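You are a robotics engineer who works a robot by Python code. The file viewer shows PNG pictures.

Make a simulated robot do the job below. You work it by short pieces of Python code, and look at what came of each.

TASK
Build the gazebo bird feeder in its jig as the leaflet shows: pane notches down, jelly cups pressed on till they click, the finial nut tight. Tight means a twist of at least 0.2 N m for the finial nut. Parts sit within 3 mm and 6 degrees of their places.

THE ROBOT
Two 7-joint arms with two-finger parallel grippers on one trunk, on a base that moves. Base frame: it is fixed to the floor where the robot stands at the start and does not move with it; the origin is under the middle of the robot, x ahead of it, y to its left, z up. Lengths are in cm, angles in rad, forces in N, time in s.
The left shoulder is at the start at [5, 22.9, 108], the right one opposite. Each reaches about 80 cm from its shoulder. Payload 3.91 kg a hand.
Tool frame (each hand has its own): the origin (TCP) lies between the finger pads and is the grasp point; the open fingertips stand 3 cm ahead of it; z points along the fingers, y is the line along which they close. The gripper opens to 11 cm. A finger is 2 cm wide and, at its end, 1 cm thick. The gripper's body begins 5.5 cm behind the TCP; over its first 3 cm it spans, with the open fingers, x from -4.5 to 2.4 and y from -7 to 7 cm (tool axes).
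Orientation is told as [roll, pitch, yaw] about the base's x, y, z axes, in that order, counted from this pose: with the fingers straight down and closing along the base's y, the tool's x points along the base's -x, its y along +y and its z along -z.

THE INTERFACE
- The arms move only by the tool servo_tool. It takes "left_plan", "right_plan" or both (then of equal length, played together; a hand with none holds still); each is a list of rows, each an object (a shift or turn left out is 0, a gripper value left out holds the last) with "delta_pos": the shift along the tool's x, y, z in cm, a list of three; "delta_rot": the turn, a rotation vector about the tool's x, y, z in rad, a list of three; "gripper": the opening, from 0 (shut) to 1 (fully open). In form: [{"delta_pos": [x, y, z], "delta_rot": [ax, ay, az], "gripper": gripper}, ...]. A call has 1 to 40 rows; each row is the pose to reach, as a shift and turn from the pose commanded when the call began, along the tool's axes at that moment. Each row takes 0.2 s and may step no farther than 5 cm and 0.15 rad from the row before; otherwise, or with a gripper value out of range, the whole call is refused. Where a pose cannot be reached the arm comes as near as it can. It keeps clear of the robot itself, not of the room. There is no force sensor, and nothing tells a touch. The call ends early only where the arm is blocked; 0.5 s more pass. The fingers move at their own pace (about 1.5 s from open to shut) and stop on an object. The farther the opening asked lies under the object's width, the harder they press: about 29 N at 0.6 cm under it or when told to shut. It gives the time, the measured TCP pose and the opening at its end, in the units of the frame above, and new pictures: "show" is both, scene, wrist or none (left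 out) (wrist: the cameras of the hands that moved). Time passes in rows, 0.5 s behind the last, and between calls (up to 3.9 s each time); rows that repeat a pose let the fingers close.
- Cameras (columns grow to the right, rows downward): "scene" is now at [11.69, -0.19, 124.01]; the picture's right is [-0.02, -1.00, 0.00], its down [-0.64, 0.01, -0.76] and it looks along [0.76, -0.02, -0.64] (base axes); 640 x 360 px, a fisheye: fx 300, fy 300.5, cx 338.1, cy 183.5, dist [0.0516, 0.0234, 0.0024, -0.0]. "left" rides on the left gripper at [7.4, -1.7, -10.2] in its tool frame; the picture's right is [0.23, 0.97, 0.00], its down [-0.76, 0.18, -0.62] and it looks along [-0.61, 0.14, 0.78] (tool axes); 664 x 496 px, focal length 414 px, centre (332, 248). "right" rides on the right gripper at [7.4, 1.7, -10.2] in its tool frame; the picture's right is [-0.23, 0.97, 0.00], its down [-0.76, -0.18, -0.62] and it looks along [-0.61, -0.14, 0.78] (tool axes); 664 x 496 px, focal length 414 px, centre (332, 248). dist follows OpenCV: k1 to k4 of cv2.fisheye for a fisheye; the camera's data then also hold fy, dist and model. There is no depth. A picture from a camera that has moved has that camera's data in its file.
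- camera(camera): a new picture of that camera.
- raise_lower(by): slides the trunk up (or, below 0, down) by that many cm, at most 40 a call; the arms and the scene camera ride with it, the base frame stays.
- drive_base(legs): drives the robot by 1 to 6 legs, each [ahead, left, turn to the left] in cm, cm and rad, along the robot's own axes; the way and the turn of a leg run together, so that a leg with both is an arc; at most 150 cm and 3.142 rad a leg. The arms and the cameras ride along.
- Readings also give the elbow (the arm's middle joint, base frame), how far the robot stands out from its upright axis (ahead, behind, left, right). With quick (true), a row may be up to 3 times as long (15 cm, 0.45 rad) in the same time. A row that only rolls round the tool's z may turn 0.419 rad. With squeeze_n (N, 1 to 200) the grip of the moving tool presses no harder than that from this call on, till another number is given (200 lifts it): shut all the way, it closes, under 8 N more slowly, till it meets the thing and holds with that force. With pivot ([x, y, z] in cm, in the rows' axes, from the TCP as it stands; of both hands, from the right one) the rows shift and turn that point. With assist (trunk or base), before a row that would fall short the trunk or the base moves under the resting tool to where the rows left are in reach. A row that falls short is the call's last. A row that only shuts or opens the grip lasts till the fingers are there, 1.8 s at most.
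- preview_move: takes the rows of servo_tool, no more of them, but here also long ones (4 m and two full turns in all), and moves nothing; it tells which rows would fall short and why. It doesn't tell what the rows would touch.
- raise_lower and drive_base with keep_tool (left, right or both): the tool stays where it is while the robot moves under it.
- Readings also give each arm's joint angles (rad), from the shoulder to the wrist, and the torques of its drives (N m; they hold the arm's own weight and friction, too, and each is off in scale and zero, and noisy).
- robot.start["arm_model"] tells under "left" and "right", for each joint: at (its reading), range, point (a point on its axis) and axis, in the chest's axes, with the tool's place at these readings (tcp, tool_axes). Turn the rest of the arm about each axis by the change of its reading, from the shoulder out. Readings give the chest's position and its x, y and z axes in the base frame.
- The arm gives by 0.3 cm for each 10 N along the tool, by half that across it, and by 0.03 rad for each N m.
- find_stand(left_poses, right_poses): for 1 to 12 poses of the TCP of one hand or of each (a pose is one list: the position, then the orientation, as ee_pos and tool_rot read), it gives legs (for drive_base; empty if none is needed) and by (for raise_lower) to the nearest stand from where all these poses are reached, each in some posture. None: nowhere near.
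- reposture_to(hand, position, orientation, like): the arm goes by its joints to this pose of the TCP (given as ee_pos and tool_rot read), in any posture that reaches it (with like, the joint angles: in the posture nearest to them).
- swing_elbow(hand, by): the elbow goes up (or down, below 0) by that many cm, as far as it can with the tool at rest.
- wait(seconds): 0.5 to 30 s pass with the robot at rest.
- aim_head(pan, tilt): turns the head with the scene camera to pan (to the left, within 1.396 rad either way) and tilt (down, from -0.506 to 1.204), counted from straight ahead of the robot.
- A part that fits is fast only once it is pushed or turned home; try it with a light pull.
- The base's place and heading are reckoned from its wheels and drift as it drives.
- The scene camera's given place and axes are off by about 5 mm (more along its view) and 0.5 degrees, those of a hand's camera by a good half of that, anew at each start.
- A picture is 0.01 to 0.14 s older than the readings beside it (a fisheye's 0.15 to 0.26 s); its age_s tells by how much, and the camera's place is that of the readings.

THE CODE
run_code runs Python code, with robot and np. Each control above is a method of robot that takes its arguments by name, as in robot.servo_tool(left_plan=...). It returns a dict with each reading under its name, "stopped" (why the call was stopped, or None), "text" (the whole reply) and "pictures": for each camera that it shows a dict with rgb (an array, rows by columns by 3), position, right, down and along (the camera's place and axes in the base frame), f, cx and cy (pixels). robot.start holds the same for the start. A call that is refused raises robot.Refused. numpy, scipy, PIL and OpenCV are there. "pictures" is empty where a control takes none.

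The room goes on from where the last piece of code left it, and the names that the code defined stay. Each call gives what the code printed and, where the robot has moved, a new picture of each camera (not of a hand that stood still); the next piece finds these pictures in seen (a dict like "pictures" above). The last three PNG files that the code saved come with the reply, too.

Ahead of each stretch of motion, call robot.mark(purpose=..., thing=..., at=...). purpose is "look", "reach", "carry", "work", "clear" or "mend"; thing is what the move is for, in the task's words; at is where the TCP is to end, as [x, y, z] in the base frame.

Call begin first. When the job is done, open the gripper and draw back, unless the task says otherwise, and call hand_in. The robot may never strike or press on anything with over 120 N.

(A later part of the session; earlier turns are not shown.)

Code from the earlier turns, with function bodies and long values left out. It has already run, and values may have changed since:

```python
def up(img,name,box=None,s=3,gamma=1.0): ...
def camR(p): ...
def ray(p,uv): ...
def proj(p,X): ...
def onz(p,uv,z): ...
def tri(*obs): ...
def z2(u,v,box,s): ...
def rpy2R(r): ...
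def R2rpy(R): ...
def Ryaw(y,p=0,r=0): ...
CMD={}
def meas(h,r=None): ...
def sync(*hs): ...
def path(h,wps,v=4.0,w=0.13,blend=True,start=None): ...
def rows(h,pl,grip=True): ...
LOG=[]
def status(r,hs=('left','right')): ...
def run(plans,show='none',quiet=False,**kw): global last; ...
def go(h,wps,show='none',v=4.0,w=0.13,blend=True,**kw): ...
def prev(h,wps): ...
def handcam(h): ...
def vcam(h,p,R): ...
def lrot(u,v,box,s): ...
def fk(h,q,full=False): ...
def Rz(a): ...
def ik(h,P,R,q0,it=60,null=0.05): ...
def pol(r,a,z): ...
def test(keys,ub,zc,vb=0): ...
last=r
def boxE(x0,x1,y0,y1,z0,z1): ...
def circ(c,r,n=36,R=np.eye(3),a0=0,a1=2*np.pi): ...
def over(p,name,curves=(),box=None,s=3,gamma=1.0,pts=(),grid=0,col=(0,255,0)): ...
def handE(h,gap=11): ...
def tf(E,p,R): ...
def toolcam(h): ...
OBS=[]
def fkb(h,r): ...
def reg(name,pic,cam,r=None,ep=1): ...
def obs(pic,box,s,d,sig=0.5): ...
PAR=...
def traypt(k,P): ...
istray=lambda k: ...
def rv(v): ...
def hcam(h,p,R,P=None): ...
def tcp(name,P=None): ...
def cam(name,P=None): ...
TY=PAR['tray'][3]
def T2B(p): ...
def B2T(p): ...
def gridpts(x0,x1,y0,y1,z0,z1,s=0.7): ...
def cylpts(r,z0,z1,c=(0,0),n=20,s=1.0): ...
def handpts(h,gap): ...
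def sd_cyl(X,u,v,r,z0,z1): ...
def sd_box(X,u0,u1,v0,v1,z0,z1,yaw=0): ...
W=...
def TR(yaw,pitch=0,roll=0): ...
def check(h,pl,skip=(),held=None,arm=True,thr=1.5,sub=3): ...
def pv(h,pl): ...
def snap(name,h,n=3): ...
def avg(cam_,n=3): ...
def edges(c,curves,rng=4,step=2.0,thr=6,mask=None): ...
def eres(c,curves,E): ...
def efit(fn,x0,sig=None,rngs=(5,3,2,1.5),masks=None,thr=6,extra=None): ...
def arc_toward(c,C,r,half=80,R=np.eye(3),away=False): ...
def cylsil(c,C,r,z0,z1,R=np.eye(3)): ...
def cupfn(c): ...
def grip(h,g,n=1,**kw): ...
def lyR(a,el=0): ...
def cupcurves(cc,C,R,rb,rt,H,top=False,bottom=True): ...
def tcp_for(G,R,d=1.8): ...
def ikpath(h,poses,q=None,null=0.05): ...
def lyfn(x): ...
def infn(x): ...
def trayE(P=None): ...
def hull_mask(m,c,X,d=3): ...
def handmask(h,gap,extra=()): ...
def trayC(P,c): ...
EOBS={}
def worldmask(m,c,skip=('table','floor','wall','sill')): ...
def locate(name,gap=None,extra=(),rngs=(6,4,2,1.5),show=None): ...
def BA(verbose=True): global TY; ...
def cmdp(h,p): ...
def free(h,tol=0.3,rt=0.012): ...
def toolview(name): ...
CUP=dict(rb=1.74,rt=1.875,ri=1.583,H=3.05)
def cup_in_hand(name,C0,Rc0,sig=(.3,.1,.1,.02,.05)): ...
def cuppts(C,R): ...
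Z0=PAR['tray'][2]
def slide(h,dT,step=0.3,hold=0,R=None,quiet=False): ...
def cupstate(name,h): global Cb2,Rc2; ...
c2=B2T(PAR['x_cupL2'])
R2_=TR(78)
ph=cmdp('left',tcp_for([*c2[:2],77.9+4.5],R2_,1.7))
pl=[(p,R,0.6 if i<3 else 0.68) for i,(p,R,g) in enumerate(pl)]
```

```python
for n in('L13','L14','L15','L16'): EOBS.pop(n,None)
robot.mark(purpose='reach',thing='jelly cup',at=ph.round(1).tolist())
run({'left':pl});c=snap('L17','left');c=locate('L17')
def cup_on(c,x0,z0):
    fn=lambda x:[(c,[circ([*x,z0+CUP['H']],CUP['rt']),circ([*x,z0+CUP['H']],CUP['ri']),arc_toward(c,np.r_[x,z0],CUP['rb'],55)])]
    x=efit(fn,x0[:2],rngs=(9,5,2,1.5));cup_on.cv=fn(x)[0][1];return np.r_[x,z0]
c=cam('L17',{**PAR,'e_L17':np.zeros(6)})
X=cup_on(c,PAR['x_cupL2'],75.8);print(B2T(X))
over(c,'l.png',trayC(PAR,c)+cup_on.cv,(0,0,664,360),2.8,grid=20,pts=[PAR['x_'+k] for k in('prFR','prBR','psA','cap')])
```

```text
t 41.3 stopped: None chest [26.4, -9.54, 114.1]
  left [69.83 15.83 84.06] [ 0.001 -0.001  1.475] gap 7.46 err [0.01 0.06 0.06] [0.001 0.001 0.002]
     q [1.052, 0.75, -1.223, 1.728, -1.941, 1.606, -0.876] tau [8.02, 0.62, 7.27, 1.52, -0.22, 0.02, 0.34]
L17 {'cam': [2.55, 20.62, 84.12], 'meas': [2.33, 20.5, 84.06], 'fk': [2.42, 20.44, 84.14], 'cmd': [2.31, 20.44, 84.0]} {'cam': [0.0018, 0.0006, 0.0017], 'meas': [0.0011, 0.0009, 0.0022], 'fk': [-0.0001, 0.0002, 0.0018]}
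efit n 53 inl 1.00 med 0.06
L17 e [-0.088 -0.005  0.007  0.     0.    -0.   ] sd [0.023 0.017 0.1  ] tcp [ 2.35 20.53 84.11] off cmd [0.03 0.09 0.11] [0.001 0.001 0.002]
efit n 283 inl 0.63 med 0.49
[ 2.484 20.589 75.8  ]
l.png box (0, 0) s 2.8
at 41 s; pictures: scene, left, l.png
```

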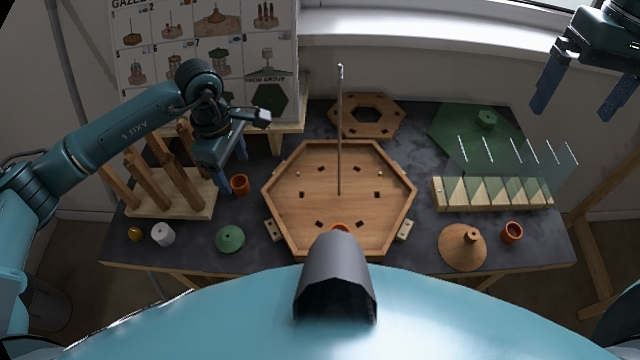

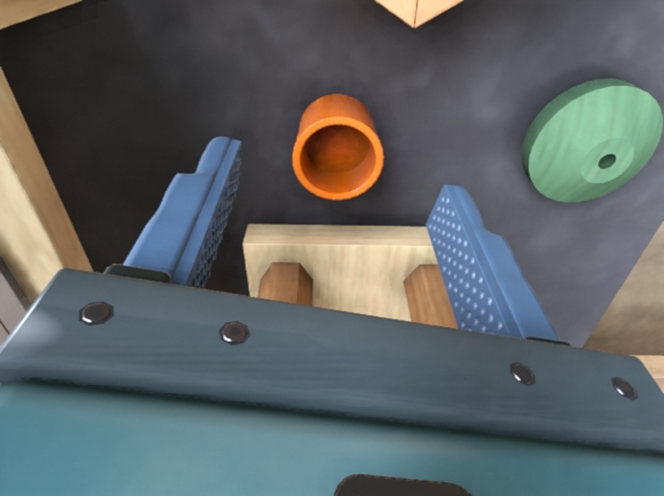

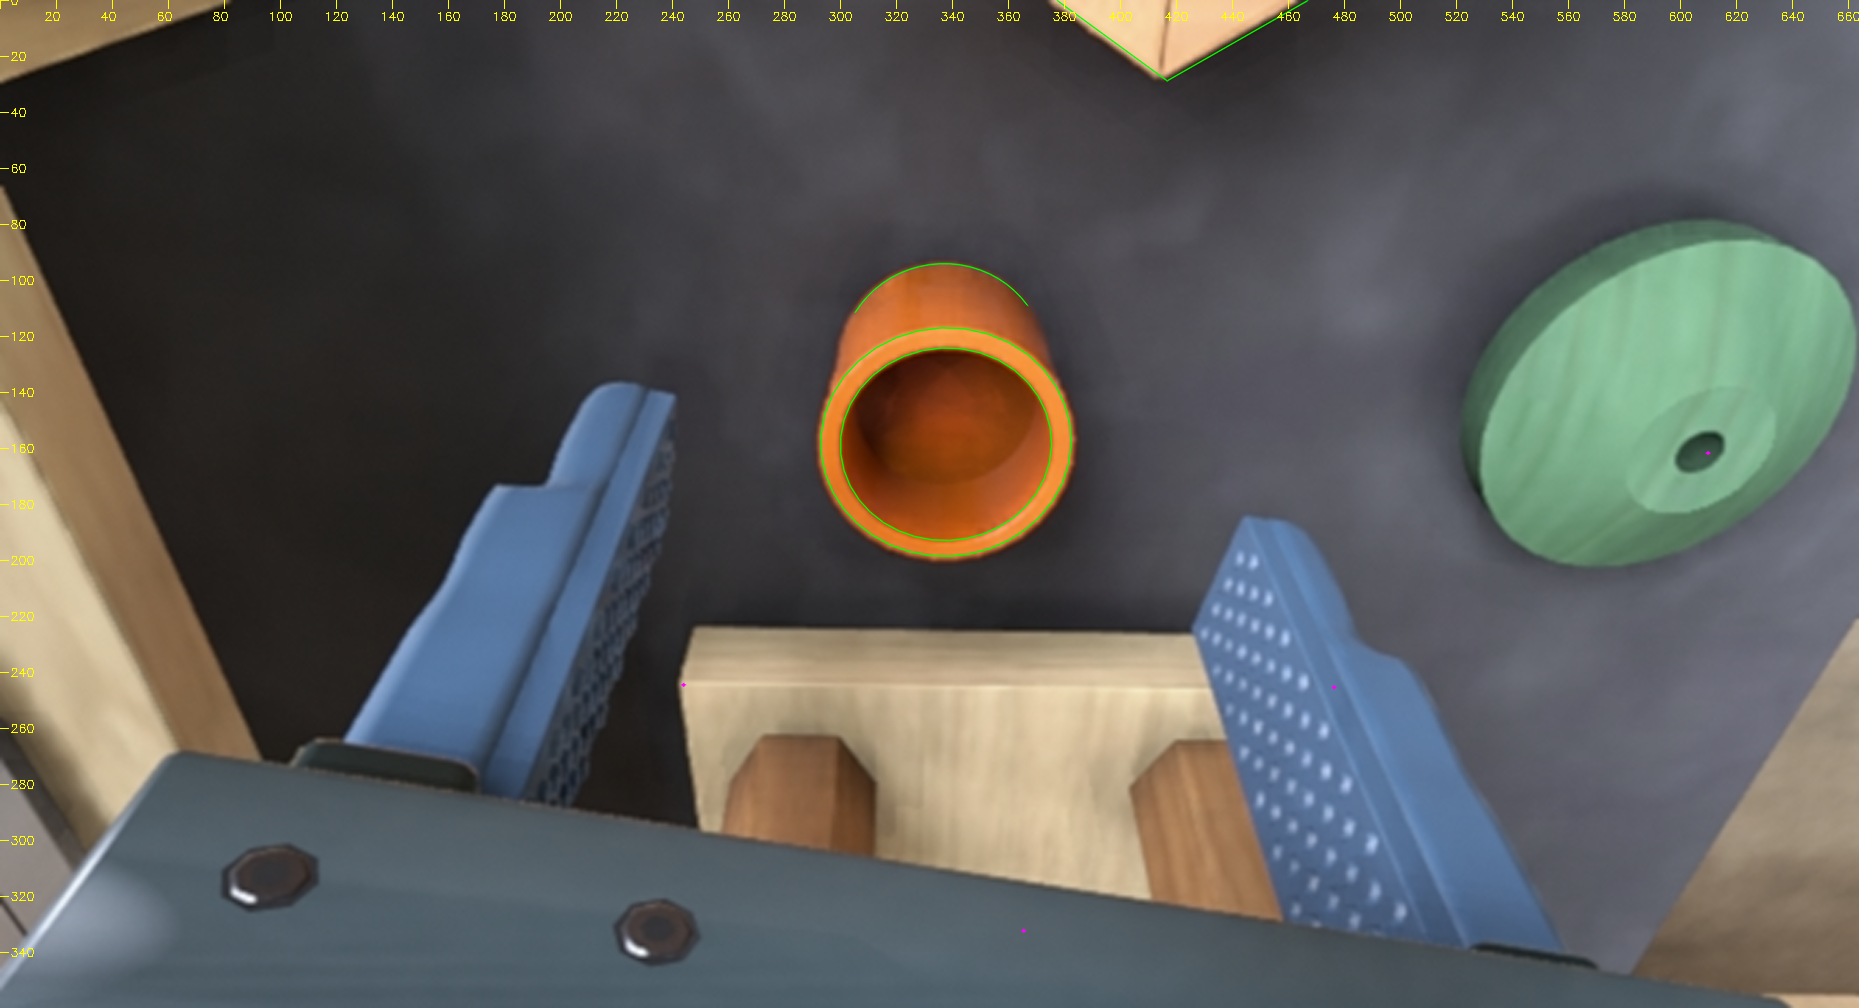

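```python
EOBS.pop('L17');obs('L17',(0,0),2.8,{'cap':(1699,452),'prBR':(680,681)});OBS.append(('L17','cupL2',proj(c,X+[0,0,3.05]),0.4))
print(last['left_elbow'])
pg=CMD['left'][0]+Rz(TY)@[0.05,0.02,-4.5]
pl=path('left',[dict(p=pg,v=1.2)]);check('left',pl,thr=3)
robot.mark(purpose='reach',thing='jelly cup',at=pg.round(1).tolist())
run({'left':pl})
assert free('left')
grip('left',0.0);snap('L18','left');del W['cupL2']
pt,Rt=tcp('L18');Cb,Rc=cup_in_hand('L18',Rt.T@(X-[0.08,0,0]-pt),Rt.T)
assert 3.4<last['left_finger_gap']<3.9
p_h=cmdp('left',np.r_[traypt('p60',PAR)[:2],Z0+1.4]-R2_@Cb)
pl=path('left',[dict(p=CMD['left'][0]+Rz(TY)@[0,-0.5,5.2],v=2),dict(p=p_h+[0,0,1.7],v=3),dict(p=p_h,v=1)]);check('left',pl,held=cuppts(Cb,Rc))
robot.mark(purpose='carry',thing='jelly cup',at=p_h.round(1).tolist())
run({'left':pl});Cb2,Rc2=Cb,Rc;c=cupstate('L19','left');print(B2T(traypt('p60',PAR)),last['left_elbow'])
over(c,'l.png',trayC(PAR,c)+tf(cup_in_hand.cv,*tcp('L19')),(0,0,664,360),2.5)
```

```text
[47.47, 35.75, 102.96]
left 5 rows; near: [(('fing', 'table'), (0.7, 4)), (('arm', 'postFR'), (0.82, 4)), (('fing', 'cupL2'), (1.81, 4)), (('body', 'ledge'), (1.85, 4)), (('wrist', 'postBR'), (2.14, 4)), (('fing', 'ledge'), (2.21, 4)), (('bump', 'postBR'), (2.47, 4)), (('arm', 'postBR'), (2.85, 4)), (('bump', 'postFR'), (2.92, 0))] joint margin 0.43 [ 1.08  0.75 -1.39  1.66 -1.94  1.45 -0.87]
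t 42.7 stopped: None chest [26.4, -9.53, 114.1]
  left [69.84 15.87 79.51] [ 0.001 -0.003  1.473] gap 7.46 err [-0.03  0.08  0.01] [0.003 0.001 0.   ]
     q [0.988, 0.73, -1.264, 1.665, -2.004, 1.513, -0.902] tau [7.94, 0.4, 7.09, 1.6, -0.18, 0.0, 0.28]
free [-0.02 -0.05 -0.05] 0.002
t 43.7 stopped: None chest [26.4, -9.54, 114.1]
  left [69.83 15.87 79.51] [-0.001 -0.003  1.473] gap 3.67 err [-0.04  0.08  0.01] [ 0.003 -0.001  0.   ]
     q [0.988, 0.73, -1.264, 1.665, -2.004, 1.513, -0.901] tau [8.19, 0.52, 7.22, 1.6, -0.16, 0.03, 0.32]
L18 {'cam': [2.46, 20.58, 79.53], 'meas': [2.33, 20.54, 79.51], 'fk': [2.41, 20.53, 79.59], 'cmd': [2.36, 20.46, 79.5]} {'cam': [-0.001, 0.0003, 0.0004], 'meas': [0.0029, -0.0013, 0.0002], 'fk': [0.0019, -0.0005, 0.0011]}
efit n 344 inl 0.89 med 0.30
cup in hand [ 0.036 -0.02   3.594] [ 0.01   0.002 -1.   ] d [ 0.08  -0.027 -0.15   0.002 -0.012]
left 10 rows; near: [(('held', 'table'), (0.39, 0)), (('held', 'rim1'), (0.86, 9)), (('fing', 'rim1'), (0.99, 9)), (('fing', 'table'), (1.0, 0)), (('arm', 'postFR'), (1.21, 0)), (('held', 'peg60'), (1.29, 9)), (('held', 'floor'), (1.3, 9))] joint margin 0.44 [ 1.26  0.41 -1.53  1.49 -1.85  1.47 -0.7 ]
t 46.2 stopped: None chest [26.4, -9.54, 114.1]
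  left [73.82  4.04 82.79] [-0.001 -0.003  1.473] gap 3.67 err [ 0.15 -0.03  0.17] [ 0.003 -0.001  0.   ]
     q [1.105, 0.386, -1.295, 1.482, -2.007, 1.616, -0.756] tau [9.39, -1.49, 7.16, 1.75, -0.17, -0.01, 0.29]
L19 {'cam': [5.05, 8.45, 82.82], 'meas': [4.98, 8.34, 82.79], 'fk': [4.96, 8.35, 82.82], 'cmd': [4.83, 8.38, 82.62]} {'cam': [0.0024, 0.0008, 0.0024], 'meas': [0.0029, -0.0013, 0.0002], 'fk': [0.0018, 0.0007, 0.0009]}
efit n 588 inl 0.95 med 0.11
L19 e [-0.129  0.046  0.035 -0.003  0.003 -0.002] sd [0.006 0.008 0.006] tcp [ 4.87  8.44 82.84] off cmd [0.04 0.06 0.23] [-0.001  0.003 -0.001]
efit n 339 inl 0.84 med 0.32
cup in hand [ 0.008 -0.011  3.643] [ 0.014 -0.    -1.   ] d [-0.028  0.009  0.048 -0.002 -0.004]
>>> bottom [ 4.87   8.429 79.201] above floor 1.48 axis [ 0.002 -0.013  1.   ]
[ 4.887  8.464 78.48 ] [53.91, 26.48, 101.22]
l.png box (0, 0) s 2.5
at 46 s; pictures: scene, left, l.png
```

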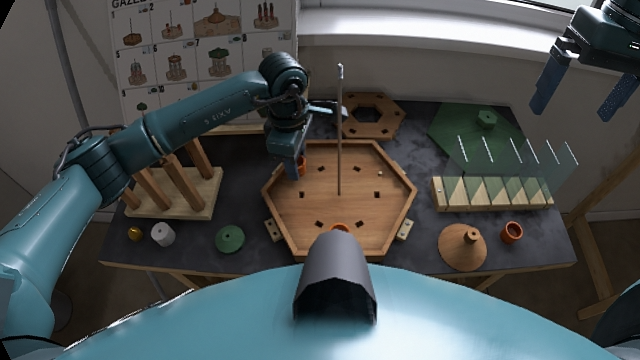

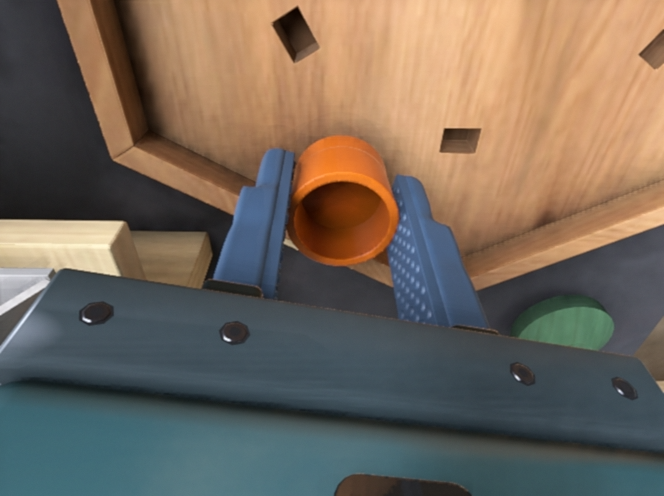

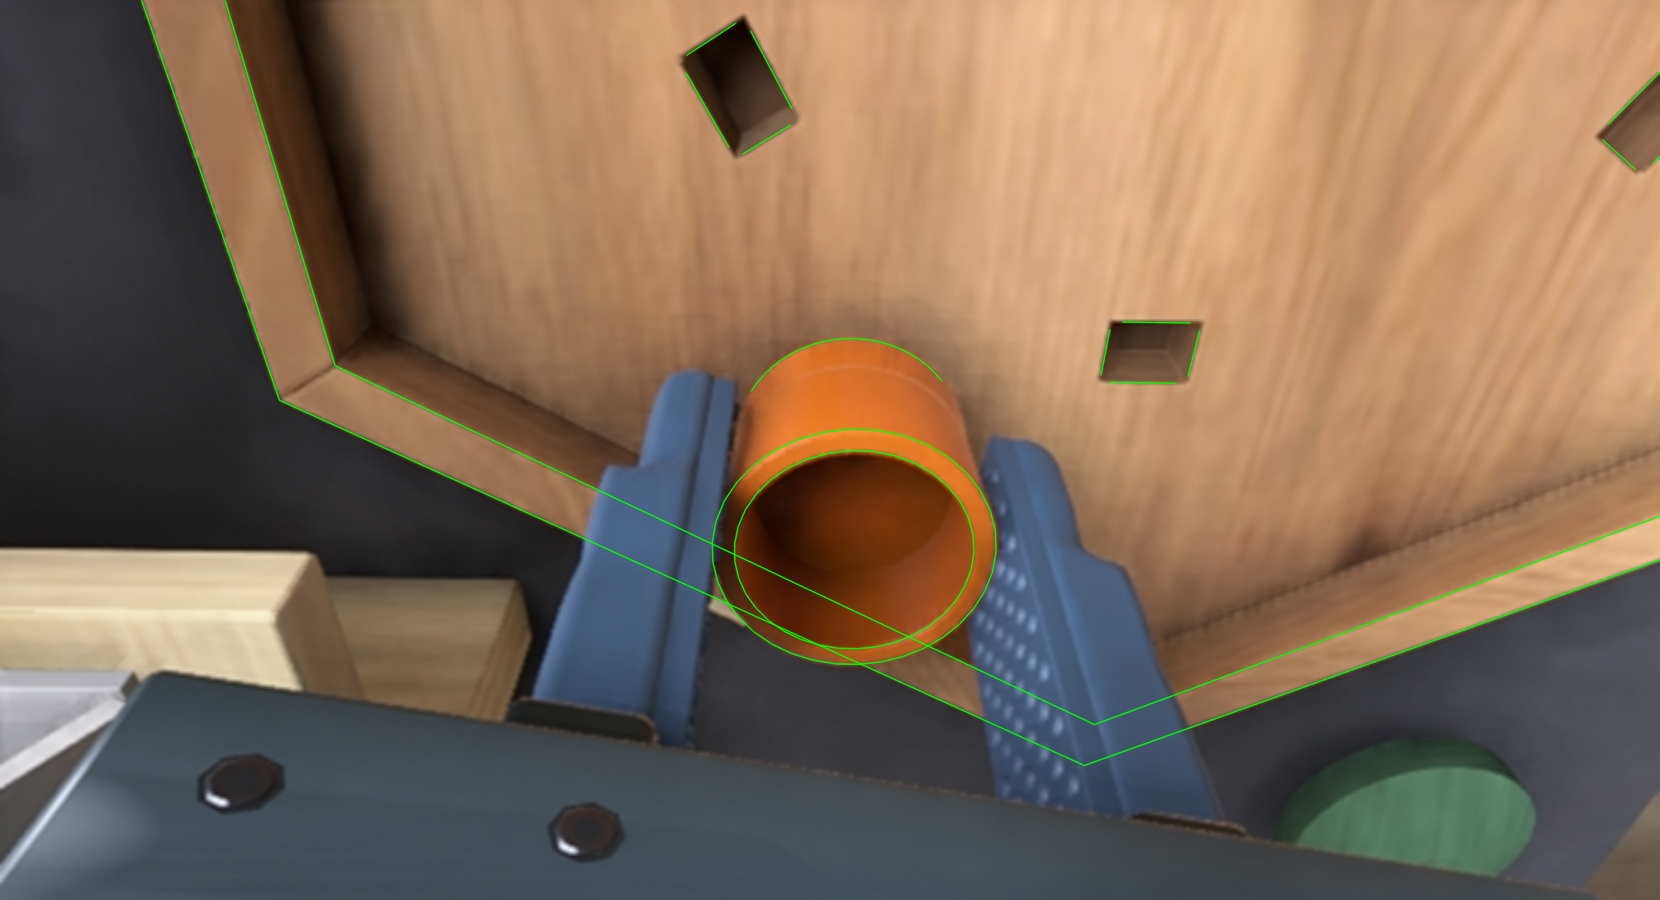

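```python
robot.mark(purpose='work',thing='jelly cup',at=(CMD['left'][0]-[0,0,1.5]).round(1).tolist())
slide('left',[0.02,0.03,-2.22],0.3,hold=1);c=cupstate('L20','left')
b=B2T(tcp('L20')[0]+tcp('L20')[1]@Cb2)
if b[2]-Z0<0.15:
    slide('left',[0,0,0.74+0.33],0.36);c=cupstate('L21','left')
EOBS.pop('L20',None);EOBS.pop('L21',None)
```

```text
t 48.1 stopped: None chest [26.19, -9.53, 114.16]
  left [73.73  3.96 81.35] [ 0.    -0.001  1.473] gap 3.67 err [ 0.04 -0.14  0.95] [ 0.001 -0.     0.   ]
     q [1.084, 0.38, -1.309, 1.456, -2.025, 1.581, -0.77] tau [5.35, -1.05, 2.62, -0.61, -0.52, -0.3, 0.31]
L20 {'cam': [5.03, 8.52, 81.48], 'meas': [4.88, 8.27, 81.35], 'fk': [4.89, 8.37, 81.34], 'cmd': [4.85, 8.41, 80.4]} {'cam': [0.0008, -0.0012, 0.0004], 'meas': [0.001, -0.0001, 0.0002], 'fk': [-0.0001, -0.0022, -0.0003]}
efit n 646 inl 0.94 med 0.14
L20 e [-0.031  0.069 -0.002 -0.001  0.002 -0.002] sd [0.006 0.007 0.005] tcp [ 4.91  8.46 81.39] off cmd [0.06 0.05 0.99] [-0.     0.    -0.001]
efit n 339 inl 0.85 med 0.29
cup in hand [0.003 0.007 3.653] [ 0.012 -0.004 -1.   ] d [-0.005  0.018  0.011 -0.004  0.002]
>>> bottom [ 4.902  8.458 77.737] above floor 0.01 axis [ 0.003 -0.012  1.   ]
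t 49.0 stopped: None chest [26.44, -9.58, 113.97]
  left [73.72  3.96 81.36] [ 0.002 -0.003  1.475] gap 3.67 err [ 0.03 -0.14 -0.11] [0.003 0.002 0.002]
     q [1.087, 0.384, -1.311, 1.466, -2.023, 1.585, -0.763] tau [10.39, -1.41, 7.83, 2.23, -0.21, 0.16, 0.29]
L21 {'cam': [5.02, 8.52, 81.5], 'meas': [4.87, 8.27, 81.36], 'fk': [4.93, 8.33, 81.23], 'cmd': [4.85, 8.41, 81.47]} {'cam': [0.0021, -0.0001, 0.0009], 'meas': [0.0032, 0.0017, 0.0022], 'fk': [0.0017, -0.0007, 0.0002]}
efit n 647 inl 0.94 med 0.12
L21 e [-0.036  0.075  0.03  -0.001  0.002 -0.002] sd [0.006 0.006 0.005] tcp [ 4.91  8.45 81.39] off cmd [ 0.06  0.04 -0.08] [ 0.002  0.002 -0.001]
efit n 340 inl 0.84 med 0.30
cup in hand [0.005 0.006 3.651] [ 0.012 -0.005 -1.   ] d [ 0.002 -0.001 -0.002 -0.001  0.   ]
>>> bottom [ 4.901  8.457 77.739] above floor 0.02 axis [ 0.005 -0.014  1.   ]
at 49 s; pictures: scene, left
```

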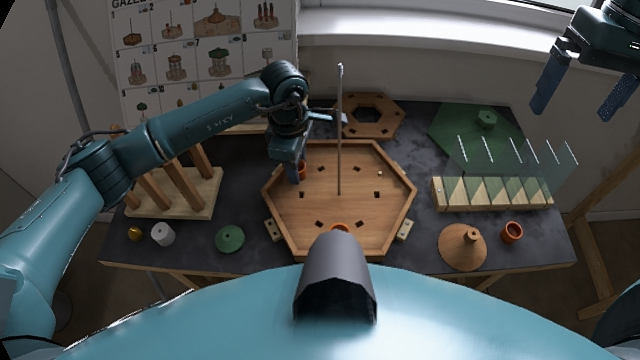

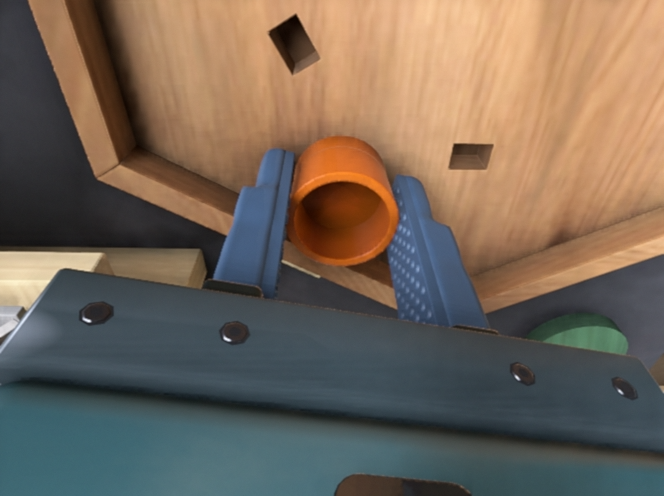

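```python
slide('left',[0,0,0.16],0.2);c=cupstate('L22','left');EOBS.pop('L22',None)
```

```text
t 49.5 stopped: None chest [26.42, -9.58, 113.99]
  left [73.75  3.98 81.51] [-0.001 -0.007  1.475] gap 3.67 err [ 0.06 -0.12 -0.12] [ 0.007 -0.002  0.002]
     q [1.089, 0.384, -1.311, 1.47, -2.025, 1.59, -0.759] tau [10.85, -1.8, 8.45, 2.11, -0.01, 0.18, 0.26]
L22 {'cam': [5.07, 8.5, 81.61], 'meas': [4.9, 8.29, 81.51], 'fk': [4.9, 8.35, 81.4], 'cmd': [4.85, 8.41, 81.63]} {'cam': [0.0074, -0.0043, 0.0014], 'meas': [0.0069, -0.0017, 0.0022], 'fk': [0.0058, -0.0025, 0.0007]}
efit n 645 inl 0.95 med 0.13
L22 e [-0.053  0.081 -0.115 -0.009  0.005 -0.003] sd [0.006 0.007 0.005] tcp [ 4.91  8.46 81.39] off cmd [ 0.06  0.05 -0.24] [-0.003  0.002 -0.001]
efit n 339 inl 0.86 med 0.29
cup in hand [-0.001  0.003  3.654] [ 0.014 -0.003 -1.   ] d [-0.006 -0.003  0.002  0.001 -0.002]
>>> bottom [ 4.901  8.459 77.738] above floor 0.02 axis [ 0.004 -0.012  1.   ]
at 50 s; pictures: scene
```

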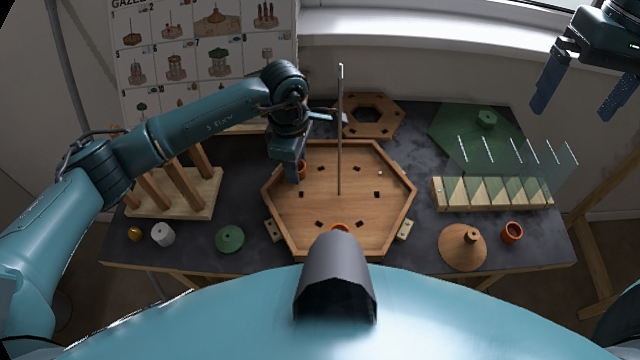

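```python
slide('left',[0,0,-0.45],0.23,quiet=True)
W['cup60']=('c',*pol(9.78,60,0)[:2],1.9,77,80.8);del W['peg60']
pw=T2B([-2.85,28.4,99.5])
robot.mark(purpose='clear',thing='jelly cup',at=pw.round(1).tolist())
grip('left',0.48,quiet=True)
pl=path('left',[dict(p=CMD['left'][0]+[0,0,4],v=1.5),dict(p=T2B([2,17,99.5]),R=TR(66)),dict(p=pw,R=TR(60))])
pl=[(p,R,0.48 if i<4 else 0.6) for i,(p,R,g) in enumerate(pl)]
check('left',pl,thr=2.5)
for k in('tFRt','tFMt','tBRt','cupR','cone'): print(k,B2T(PAR['x_'+k]))
```

```text
left 11 rows; near: [(('fing', 'rim1'), (0.61, 0)), (('fing', 'cup60'), (0.71, 2)), (('fing', 'floor'), (0.73, 0)), (('fing', 'ledge'), (0.79, 0)), (('cam', 'rod'), (1.3, 4)), (('body', 'ledge'), (1.43, 0)), (('fing', 'jig60'), (2.23, 0)), (('body', 'leaf1'), (2.35, 0))] joint margin 0.28 [ 1.6   1.12 -1.46  1.99 -1.5   1.69 -1.22]
Traceback (most recent call last):
  File "code45", line 10, in <module>
    for k in('tFRt','tFMt','tBRt','cupR','cone'): print(k,B2T(PAR['x_'+k]))
                                                              ~~~^^^^^^^^
KeyError: 'x_tFRt'
at 51 s; pictures: scene, left
```

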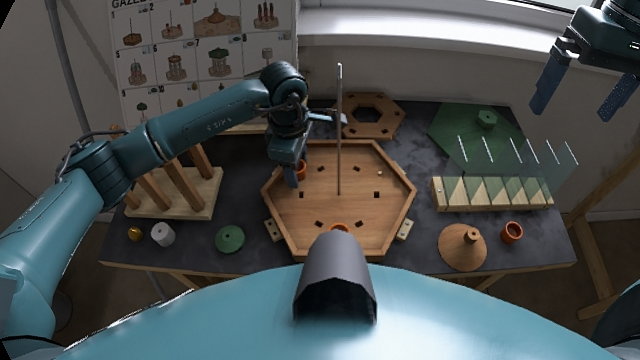

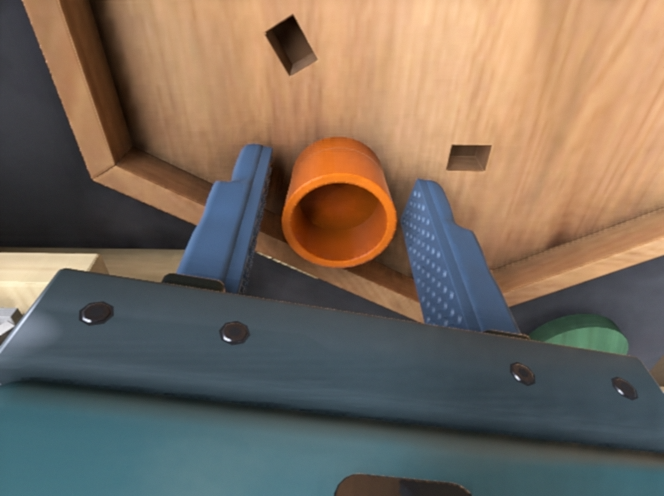

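```python
pl=path('left',[dict(p=CMD['left'][0]+[0,0,4],v=1.5),dict(p=T2B([2.5,17,99.5])),dict(p=pw,R=TR(60))])
pl=[(p,R,0.48 if i<4 else 0.6) for i,(p,R,g) in enumerate(pl)]
check('left',pl,thr=2.5)
run({'left':pl});print(last['left_elbow']);c=snap('L23','left')
cR=B2T(PAR['x_cupR']);print(cR,B2T(PAR['x_cone']))
pr=T2B([cR[0]-2,cR[1],101]);C=np.array(last['chest axes']).T
q,e=ik('right',C.T@(pr-last['chest position']),C.T@TR(0),[1.6,1.3,-1.6,2.1,-1.6,1.5,-2.3]);print(q,e,B2T(C@fk('right',q,True)[2][3]+last['chest position']))
qR=q
over(c,'l.png',[],(100,0,600,330),3.6,grid=10)
```

```text
left 12 rows; near: [(('fing', 'rim1'), (0.61, 0)), (('fing', 'floor'), (0.7, 0)), (('fing', 'cup60'), (0.71, 2)), (('fing', 'ledge'), (0.79, 0)), (('body', 'ledge'), (1.4, 0)), (('cam', 'rod'), (1.84, 4)), (('fing', 'jig60'), (2.22, 0)), (('body', 'leaf1'), (2.35, 0))] joint margin 0.29 [ 1.61  1.12 -1.47  1.99 -1.5   1.69 -1.22]
t 53.7 stopped: None chest [26.44, -9.54, 114.43]
  left [63.87 23.08 99.57] [0.001 0.004 1.158] gap 6.56 err [ 0.06 -0.03  0.07] [-0.003  0.003 -0.001]
     q [1.433, 1.1, -1.264, 1.99, -1.55, 1.763, -1.213] tau [6.3, -0.47, 7.66, -0.49, -0.23, -0.01, 0.26]
[41.34, 42.0, 112.58]
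L23 {'cam': [-2.84, 28.47, 99.76], 'meas': [-2.79, 28.37, 99.57], 'fk': [-2.79, 28.38, 99.65], 'cmd': [-2.85, 28.4, 99.5]} {'cam': [-0.0021, 0.0016, 0.0034], 'meas': [-0.0033, 0.0025, -0.0007], 'fk': [-0.0029, 0.0015, 0.0015]}
[ -9.024 -34.371  79.042] [-10.941 -23.714  82.048]
[ 1.602  1.48  -1.395  2.233 -1.44   1.732 -2.375] 4.2003627253205735e-14 [-33.697 -53.454 114.935]
l.png box (100, 0) s 3.6
at 54 s; pictures: scene, left, l.png
```

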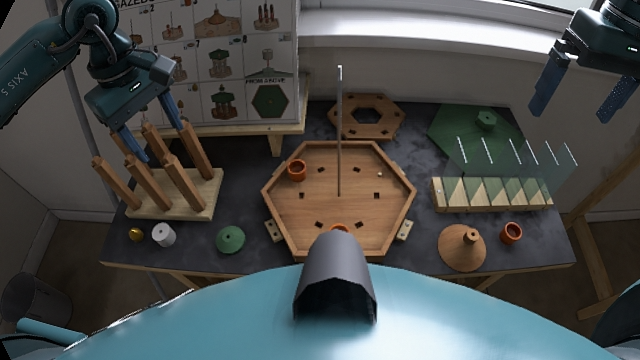

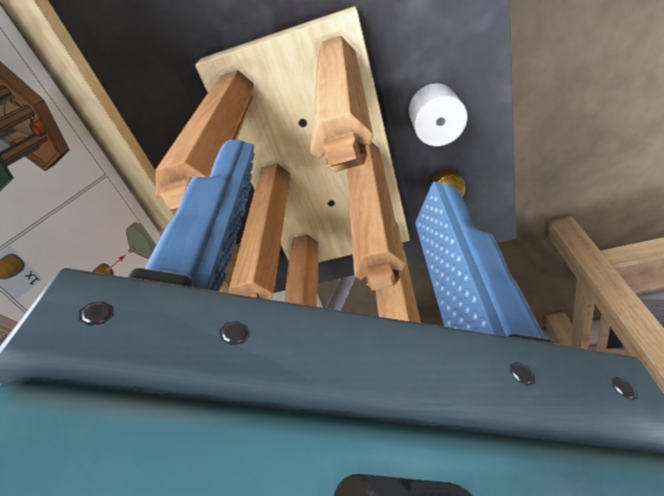

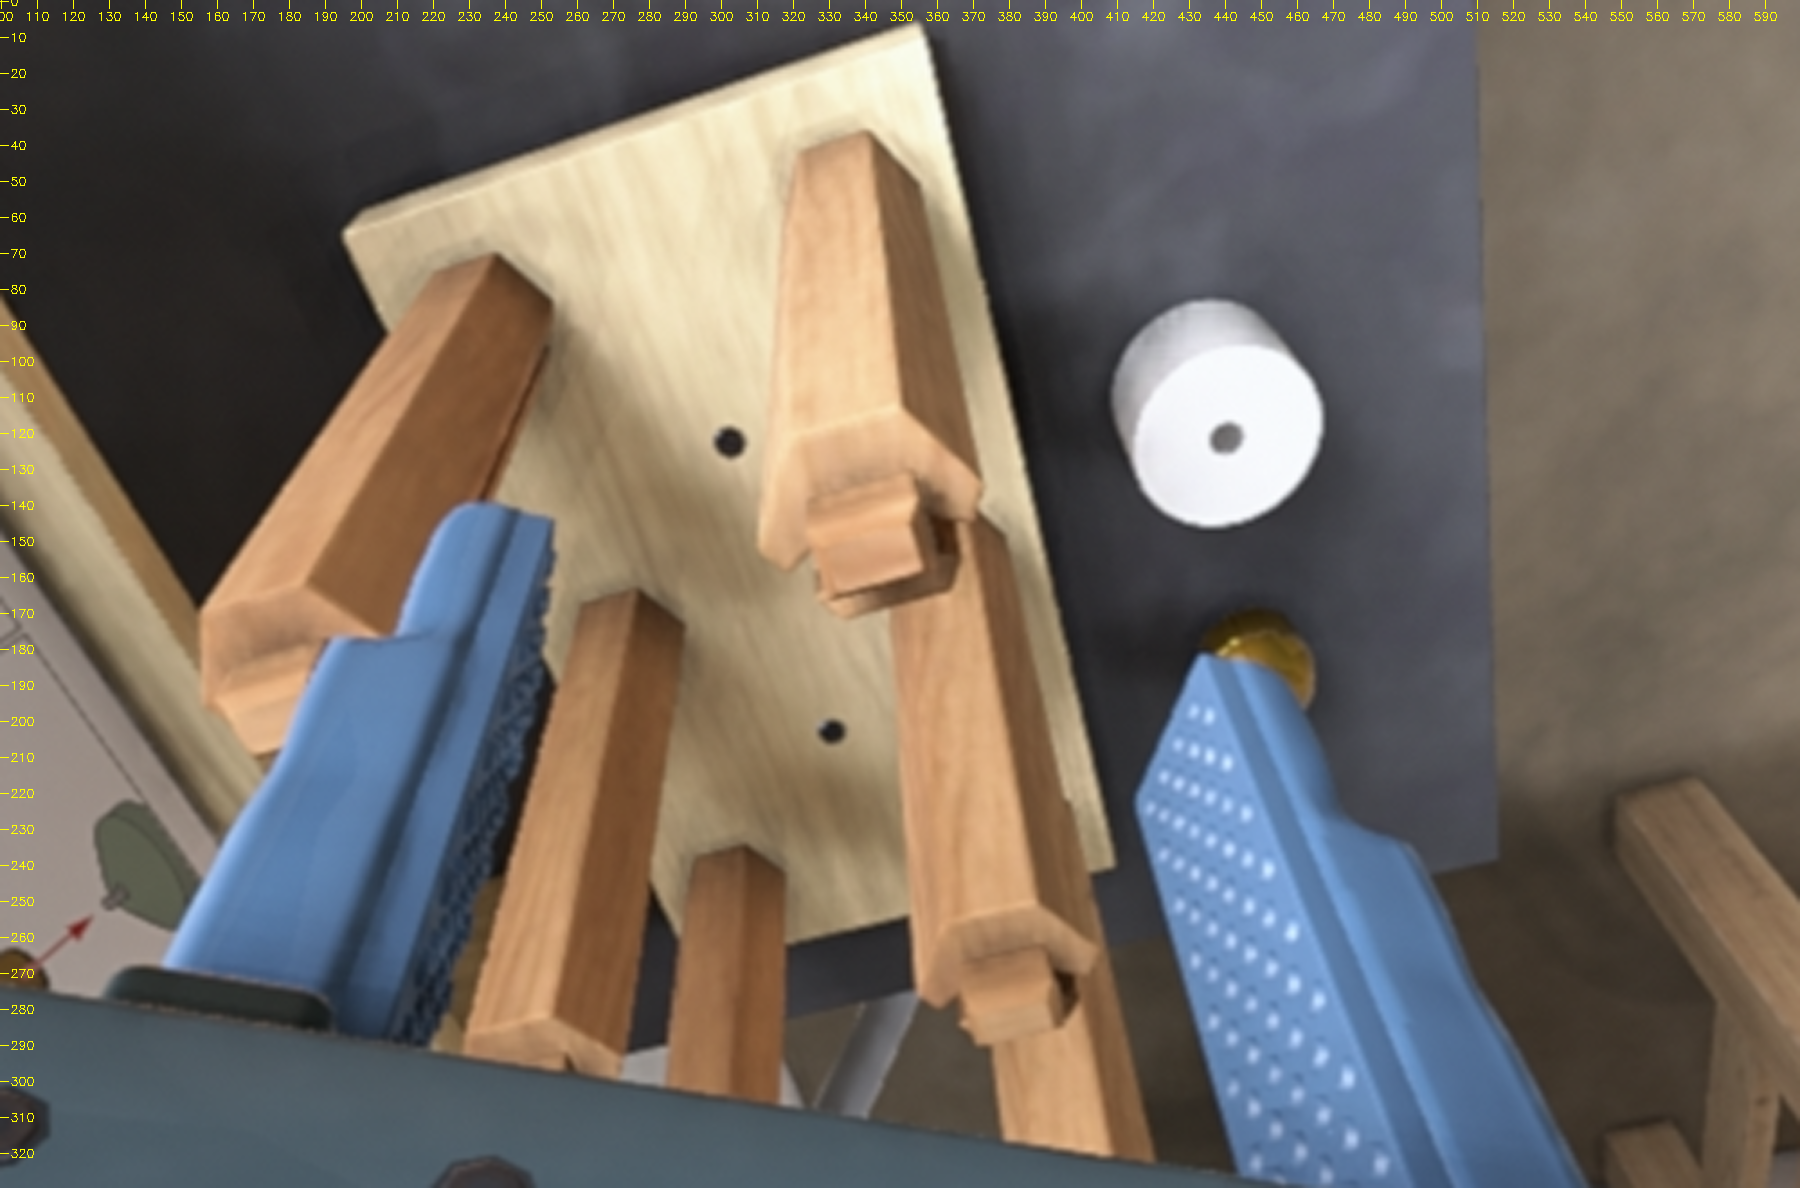

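```python
obs('L23',(100,0),3.6,{'psA':(730,442),'cupola2':(1226,438),'prBR':(343,234),'prFL':(1115,866),'tFL':(1498,860)},0.6)
robot.mark(purpose='reach',thing='jelly cup',at=T2B([cR[0],cR[1],79.6]).round(1).tolist())
r=robot.reposture_to(hand='right',position=pr.tolist(),orientation=R2rpy(TR(0)).tolist(),like=qR.tolist());last=r;LOG.append(r)
CMD['right']=(pr,TR(0));status(r);print(r['right_elbow'])
c=snap('R3','right')
ph=tcp_for([cR[0],cR[1],77.9+4.5],TR(0),1.7)
pl=path('right',[dict(p=ph+Rz(TY)@[-1.5,0,8],g=0.68),dict(p=ph,v=2.5)]);pl=[(p,R,0.68) for p,R,g in pl];check('right',pl,thr=2.5)
over(c,'r.png',trayC(PAR,c)+[circ(PAR['x_cupR'],1.875)],(0,0,664,360),2.8,grid=20,pts=[PAR['x_'+k] for k in('cone','scA','scB','rkFL','rkFR')])
```

```text
t 57.8 stopped: None chest [26.32, -9.59, 114.25]
  left [63.89 23.08 99.57] [0.001 0.003 1.16 ] gap 6.56 err [ 0.08 -0.03  0.07] [-0.002  0.002  0.001]
     q [1.454, 1.1, -1.285, 1.988, -1.543, 1.758, -1.211] tau [6.71, -0.85, 7.35, -0.67, -0.16, 0.04, 0.28]
  right [ 62.71 -40.25 101.05] [0.002 0.    0.109] gap 11.0 err [ 0.04 -0.07  0.05] [ 0.002  0.    -0.002]
     q [1.108, 1.454, -0.866, 2.227, -1.461, 1.794, -2.37] tau [7.11, 3.12, 3.33, -1.59, 0.15, -0.02, -0.07]
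[42.83, -61.43, 113.11]
R3 {'cam': [-11.15, -34.42, 101.08], 'meas': [-10.99, -34.44, 101.05], 'fk': [-11.05, -34.49, 101.03], 'cmd': [-11.02, -34.37, 101.0]} {'cam': [0.0036, -0.0028, -0.0015], 'meas': [0.002, 0.0002, -0.0025], 'fk': [0.002, -0.001, -0.0018]}
right 7 rows; near: [(('bump', 'pane2'), (1.62, 6)), (('bump', 'pane3'), (1.62, 6))] joint margin 0.27 [ 0.85  1.36 -1.17  2.1  -1.85  1.38 -2.4 ]
r.png box (0, 0) s 2.8
at 58 s; pictures: scene, right, r.png
```

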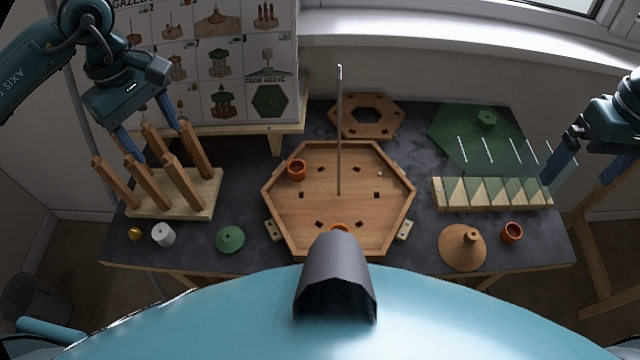

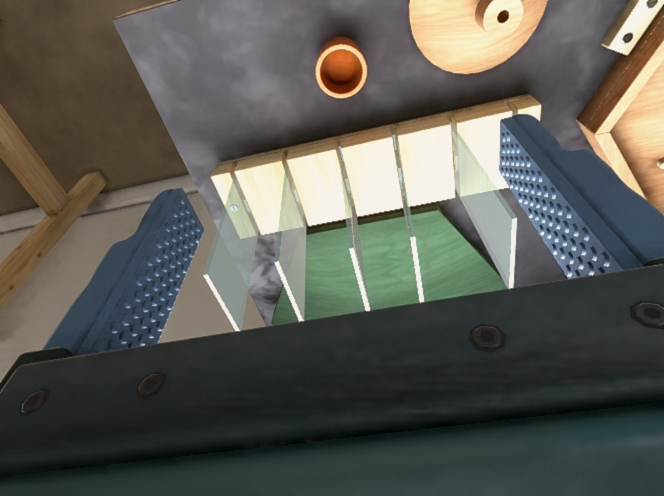

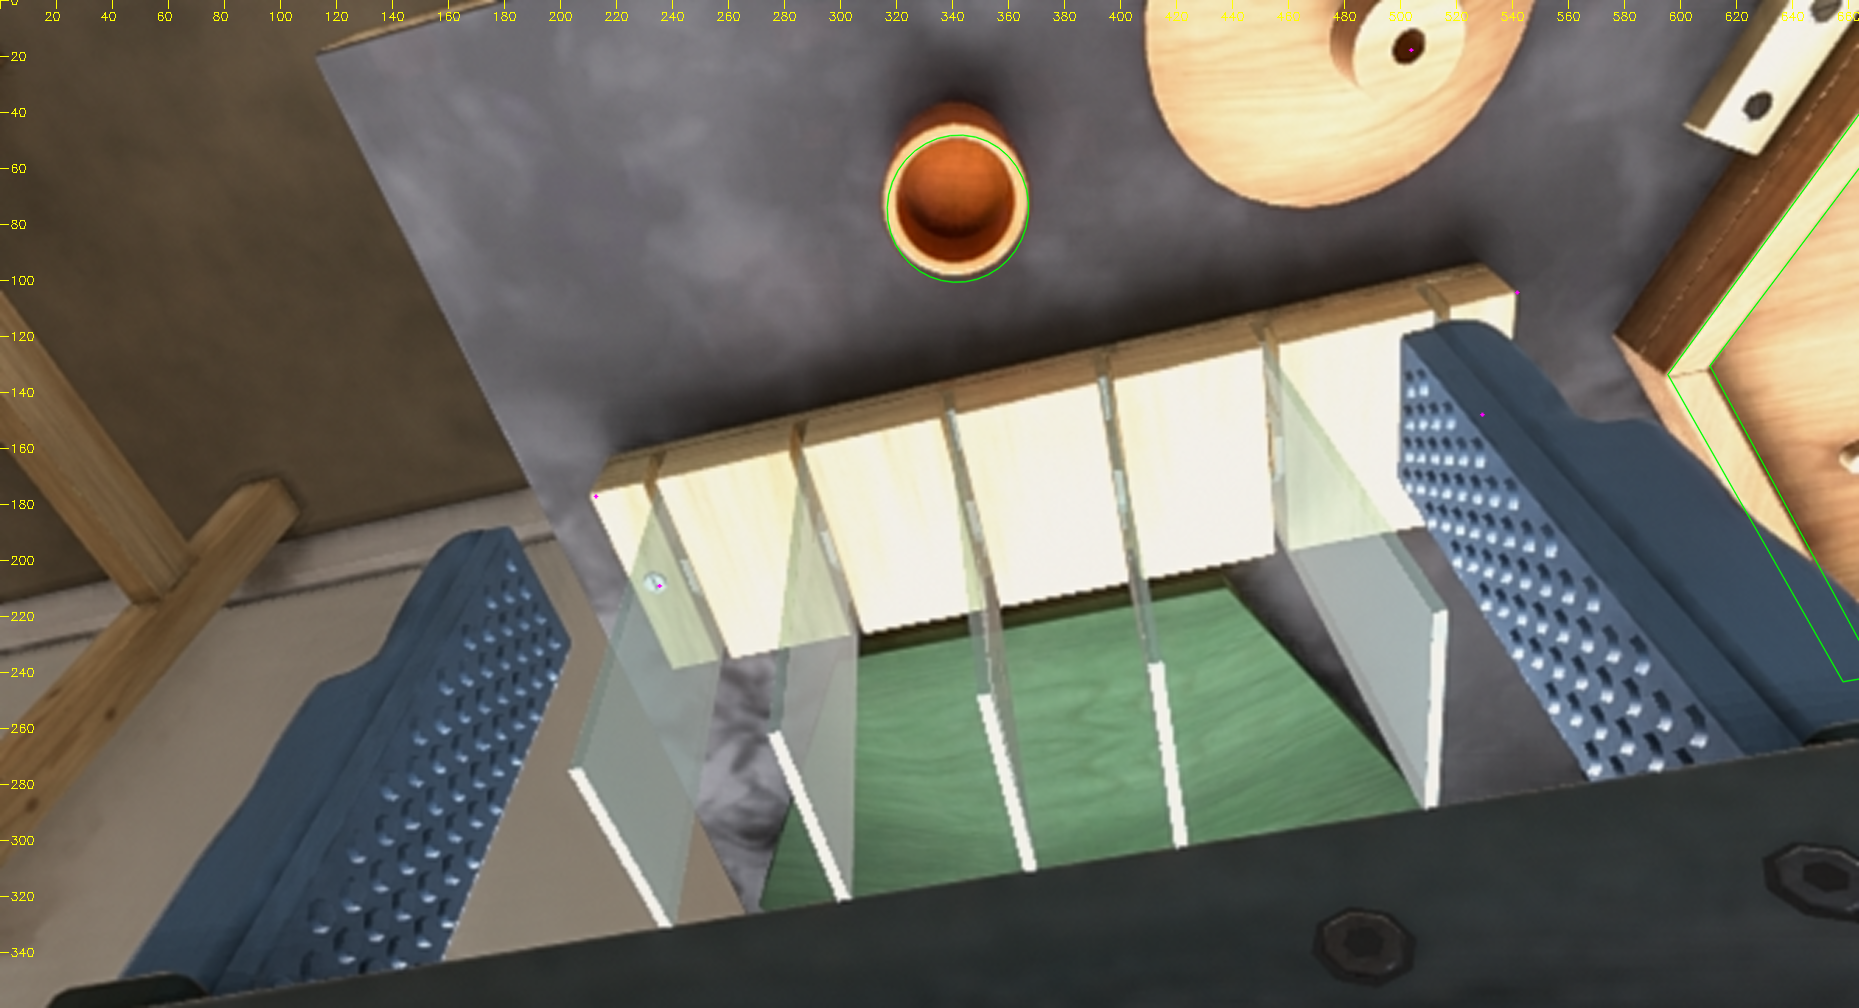

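```python
obs('R3',(0,0),2.8,{'cone':(1408,46),'cupR':(955,199),'rkFL':(1515,293),'rkFR':(591,495),'scB':(654,582),'n1':(1440,612),'n2':(1156,663),'n3':(984,696),'n4':(775,734),'n5':(576,770)},0.6)
obs('R2',(130,0),3.5,{'n0':(1232,318),'f0':(1236,592),'f1':(1012,634),'n2':(689,436),'f2':(749,684),'n3':(510,477),'f3':(592,715),'n4':(293,528),'f4':(392,755),'n5':(83,576)},0.7)
obs('S2',(250,40),6,{'f0':(1251,579),'n0':(1301,729),'f1':(1397,585),'n1':(1455,736),'f2':(1563,592),'n2':(1630,740),'f3':(1662,596),'n3':(1733,743),'f4':(1780,603),'n4':(1852,741)},0.6)
EOBS.pop('L19',None)
sd=BA(False);Z0=PAR['tray'][2]
for i in range(6): print(i,[B2T(PAR['x_%s%d'%(k,i)]).round(2) for k in 'nf' if 'x_%s%d'%(k,i) in PAR])
for k in('cupR','cone','rkFL','rkFR','rkBL','roofhole','ringR'):print(k,B2T(PAR['x_'+k]))
cR=B2T(PAR['x_cupR'])
for i in range(6):
    n=B2T(PAR['x_n%d'%i]);W['pane%d'%i]=('b',n[0],n[0]+6.6,n[1]-0.6,n[1]+0.6,77,n[2])
ph=tcp_for([cR[0],cR[1],77.9+4.5],TR(0),1.7)
pl=path('right',[dict(p=ph+Rz(TY)@[-1.5,0,8],g=0.68),dict(p=ph,v=2.5)]);pl=[(p,R,0.68) for p,R,g in pl];check('right',pl,thr=2.5)
check('right',path('right',[dict(p=ph),dict(p=ph-[0,0,4.5],g=0.68)])[-2:],thr=2.5,sub=1)
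```

```text
tray [69.816 -4.832 77.657  0.111] sd [0.04 0.03 0.05]
dim [ 7.509  9.789  0.757 15.485 14.356  1.596 29.273] sd [0.01 0.02 0.02]
ml [ 0.311 -0.477 -0.416 -0.006 -0.003  0.   ] sd [0.03 0.03 0.04]
mr [-0.192 -0.212  0.209  0.004 -0.004  0.002] sd [0.04 0.03 0.05]
ms [ 0.093 -0.319  1.003  0.004 -0.001 -0.001] sd [0.1  0.11 0.08]
hole [0.524 0.731] sd [0. 0.]
0 [array([ -2.48, -21.04,  91.34]), array([  3.43, -21.  ,  91.37])]
1 [array([ -2.48, -25.81,  91.35]), array([  3.38, -25.8 ,  91.39])]
2 [array([ -2.59, -31.65,  91.46]), array([  3.36, -31.68,  91.39])]
3 [array([ -2.58, -35.38,  91.51]), array([  3.28, -35.32,  91.52])]
4 [array([ -2.49, -40.16,  91.41]), array([  3.38, -40.2 ,  91.4 ])]
5 [array([ -2.44, -45.  ,  91.34])]
cupR [ -9.268 -34.308  79.112]
cone [-10.972 -23.724  81.975]
rkFL [ -3.078 -19.542  78.479]
rkFR [ -3.19  -47.338  78.803]
rkBL [  4.038 -19.543  78.541]
roofhole [ 17.88  -35.057  83.535]
ringR [ 23.523 -14.364  78.491]
right 7 rows; near: [(('bump', 'pane2'), (2.18, 6)), (('bump', 'pane3'), (2.18, 6))] joint margin 0.27 [ 0.84  1.37 -1.17  2.11 -1.85  1.37 -2.4 ]
right 2 rows; near: [(('fing', 'cone'), (-0.11, 0)), (('fing', 'table'), (0.8, 1)), (('fing', 'cupR'), (1.81, 1)), (('fing', 'coneneck'), (1.99, 0)), (('bump', 'pane2'), (2.18, 0)), (('bump', 'pane3'), (2.18, 0))] joint margin 0.44 [ 0.74  1.32 -1.19  2.04 -1.95  1.29 -2.4 ]
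at 58 s; pictures: none, as the robot has not moved
```

```python
run({'right':pl});print(last['right_elbow']);c=snap('R4','right')
X=cup_on(c,PAR['x_cupR'],75.85);print(B2T(X),B2T(tcp('R4')[0]))
over(c,'r.png',trayC(PAR,c)+cup_on.cv,(100,0,664,330),3,grid=20,pts=[PAR['x_'+k] for k in('cone','scA','scB','rkFL','rkFR')])
```

```text
t 59.8 stopped: None chest [26.32, -9.59, 114.25]
  right [ 64.4  -39.87  84.03] [0.002 0.001 0.109] gap 7.48 err [ 0.01  0.08 -0.07] [ 0.002  0.001 -0.002]
     q [0.777, 1.367, -1.098, 2.115, -1.859, 1.384, -2.402] tau [8.24, 4.71, 3.79, 0.19, 0.07, 0.07, 0.01]
[43.61, -60.74, 109.08]
R4 {'cam': [-9.32, -34.29, 84.08], 'meas': [-9.25, -34.23, 84.03], 'fk': [-9.31, -34.32, 84.09], 'cmd': [-9.27, -34.31, 84.1]} {'cam': [0.0008, -0.0014, -0.0008], 'meas': [0.0019, 0.0012, -0.0025], 'fk': [0.0018, -0.0006, 0.001]}
efit n 300 inl 0.70 med 0.38
[ -9.257 -34.381  75.85 ] [ -9.292 -34.277  84.067]
r.png box (100, 0) s 3
at 60 s; pictures: scene, right, r.png
```

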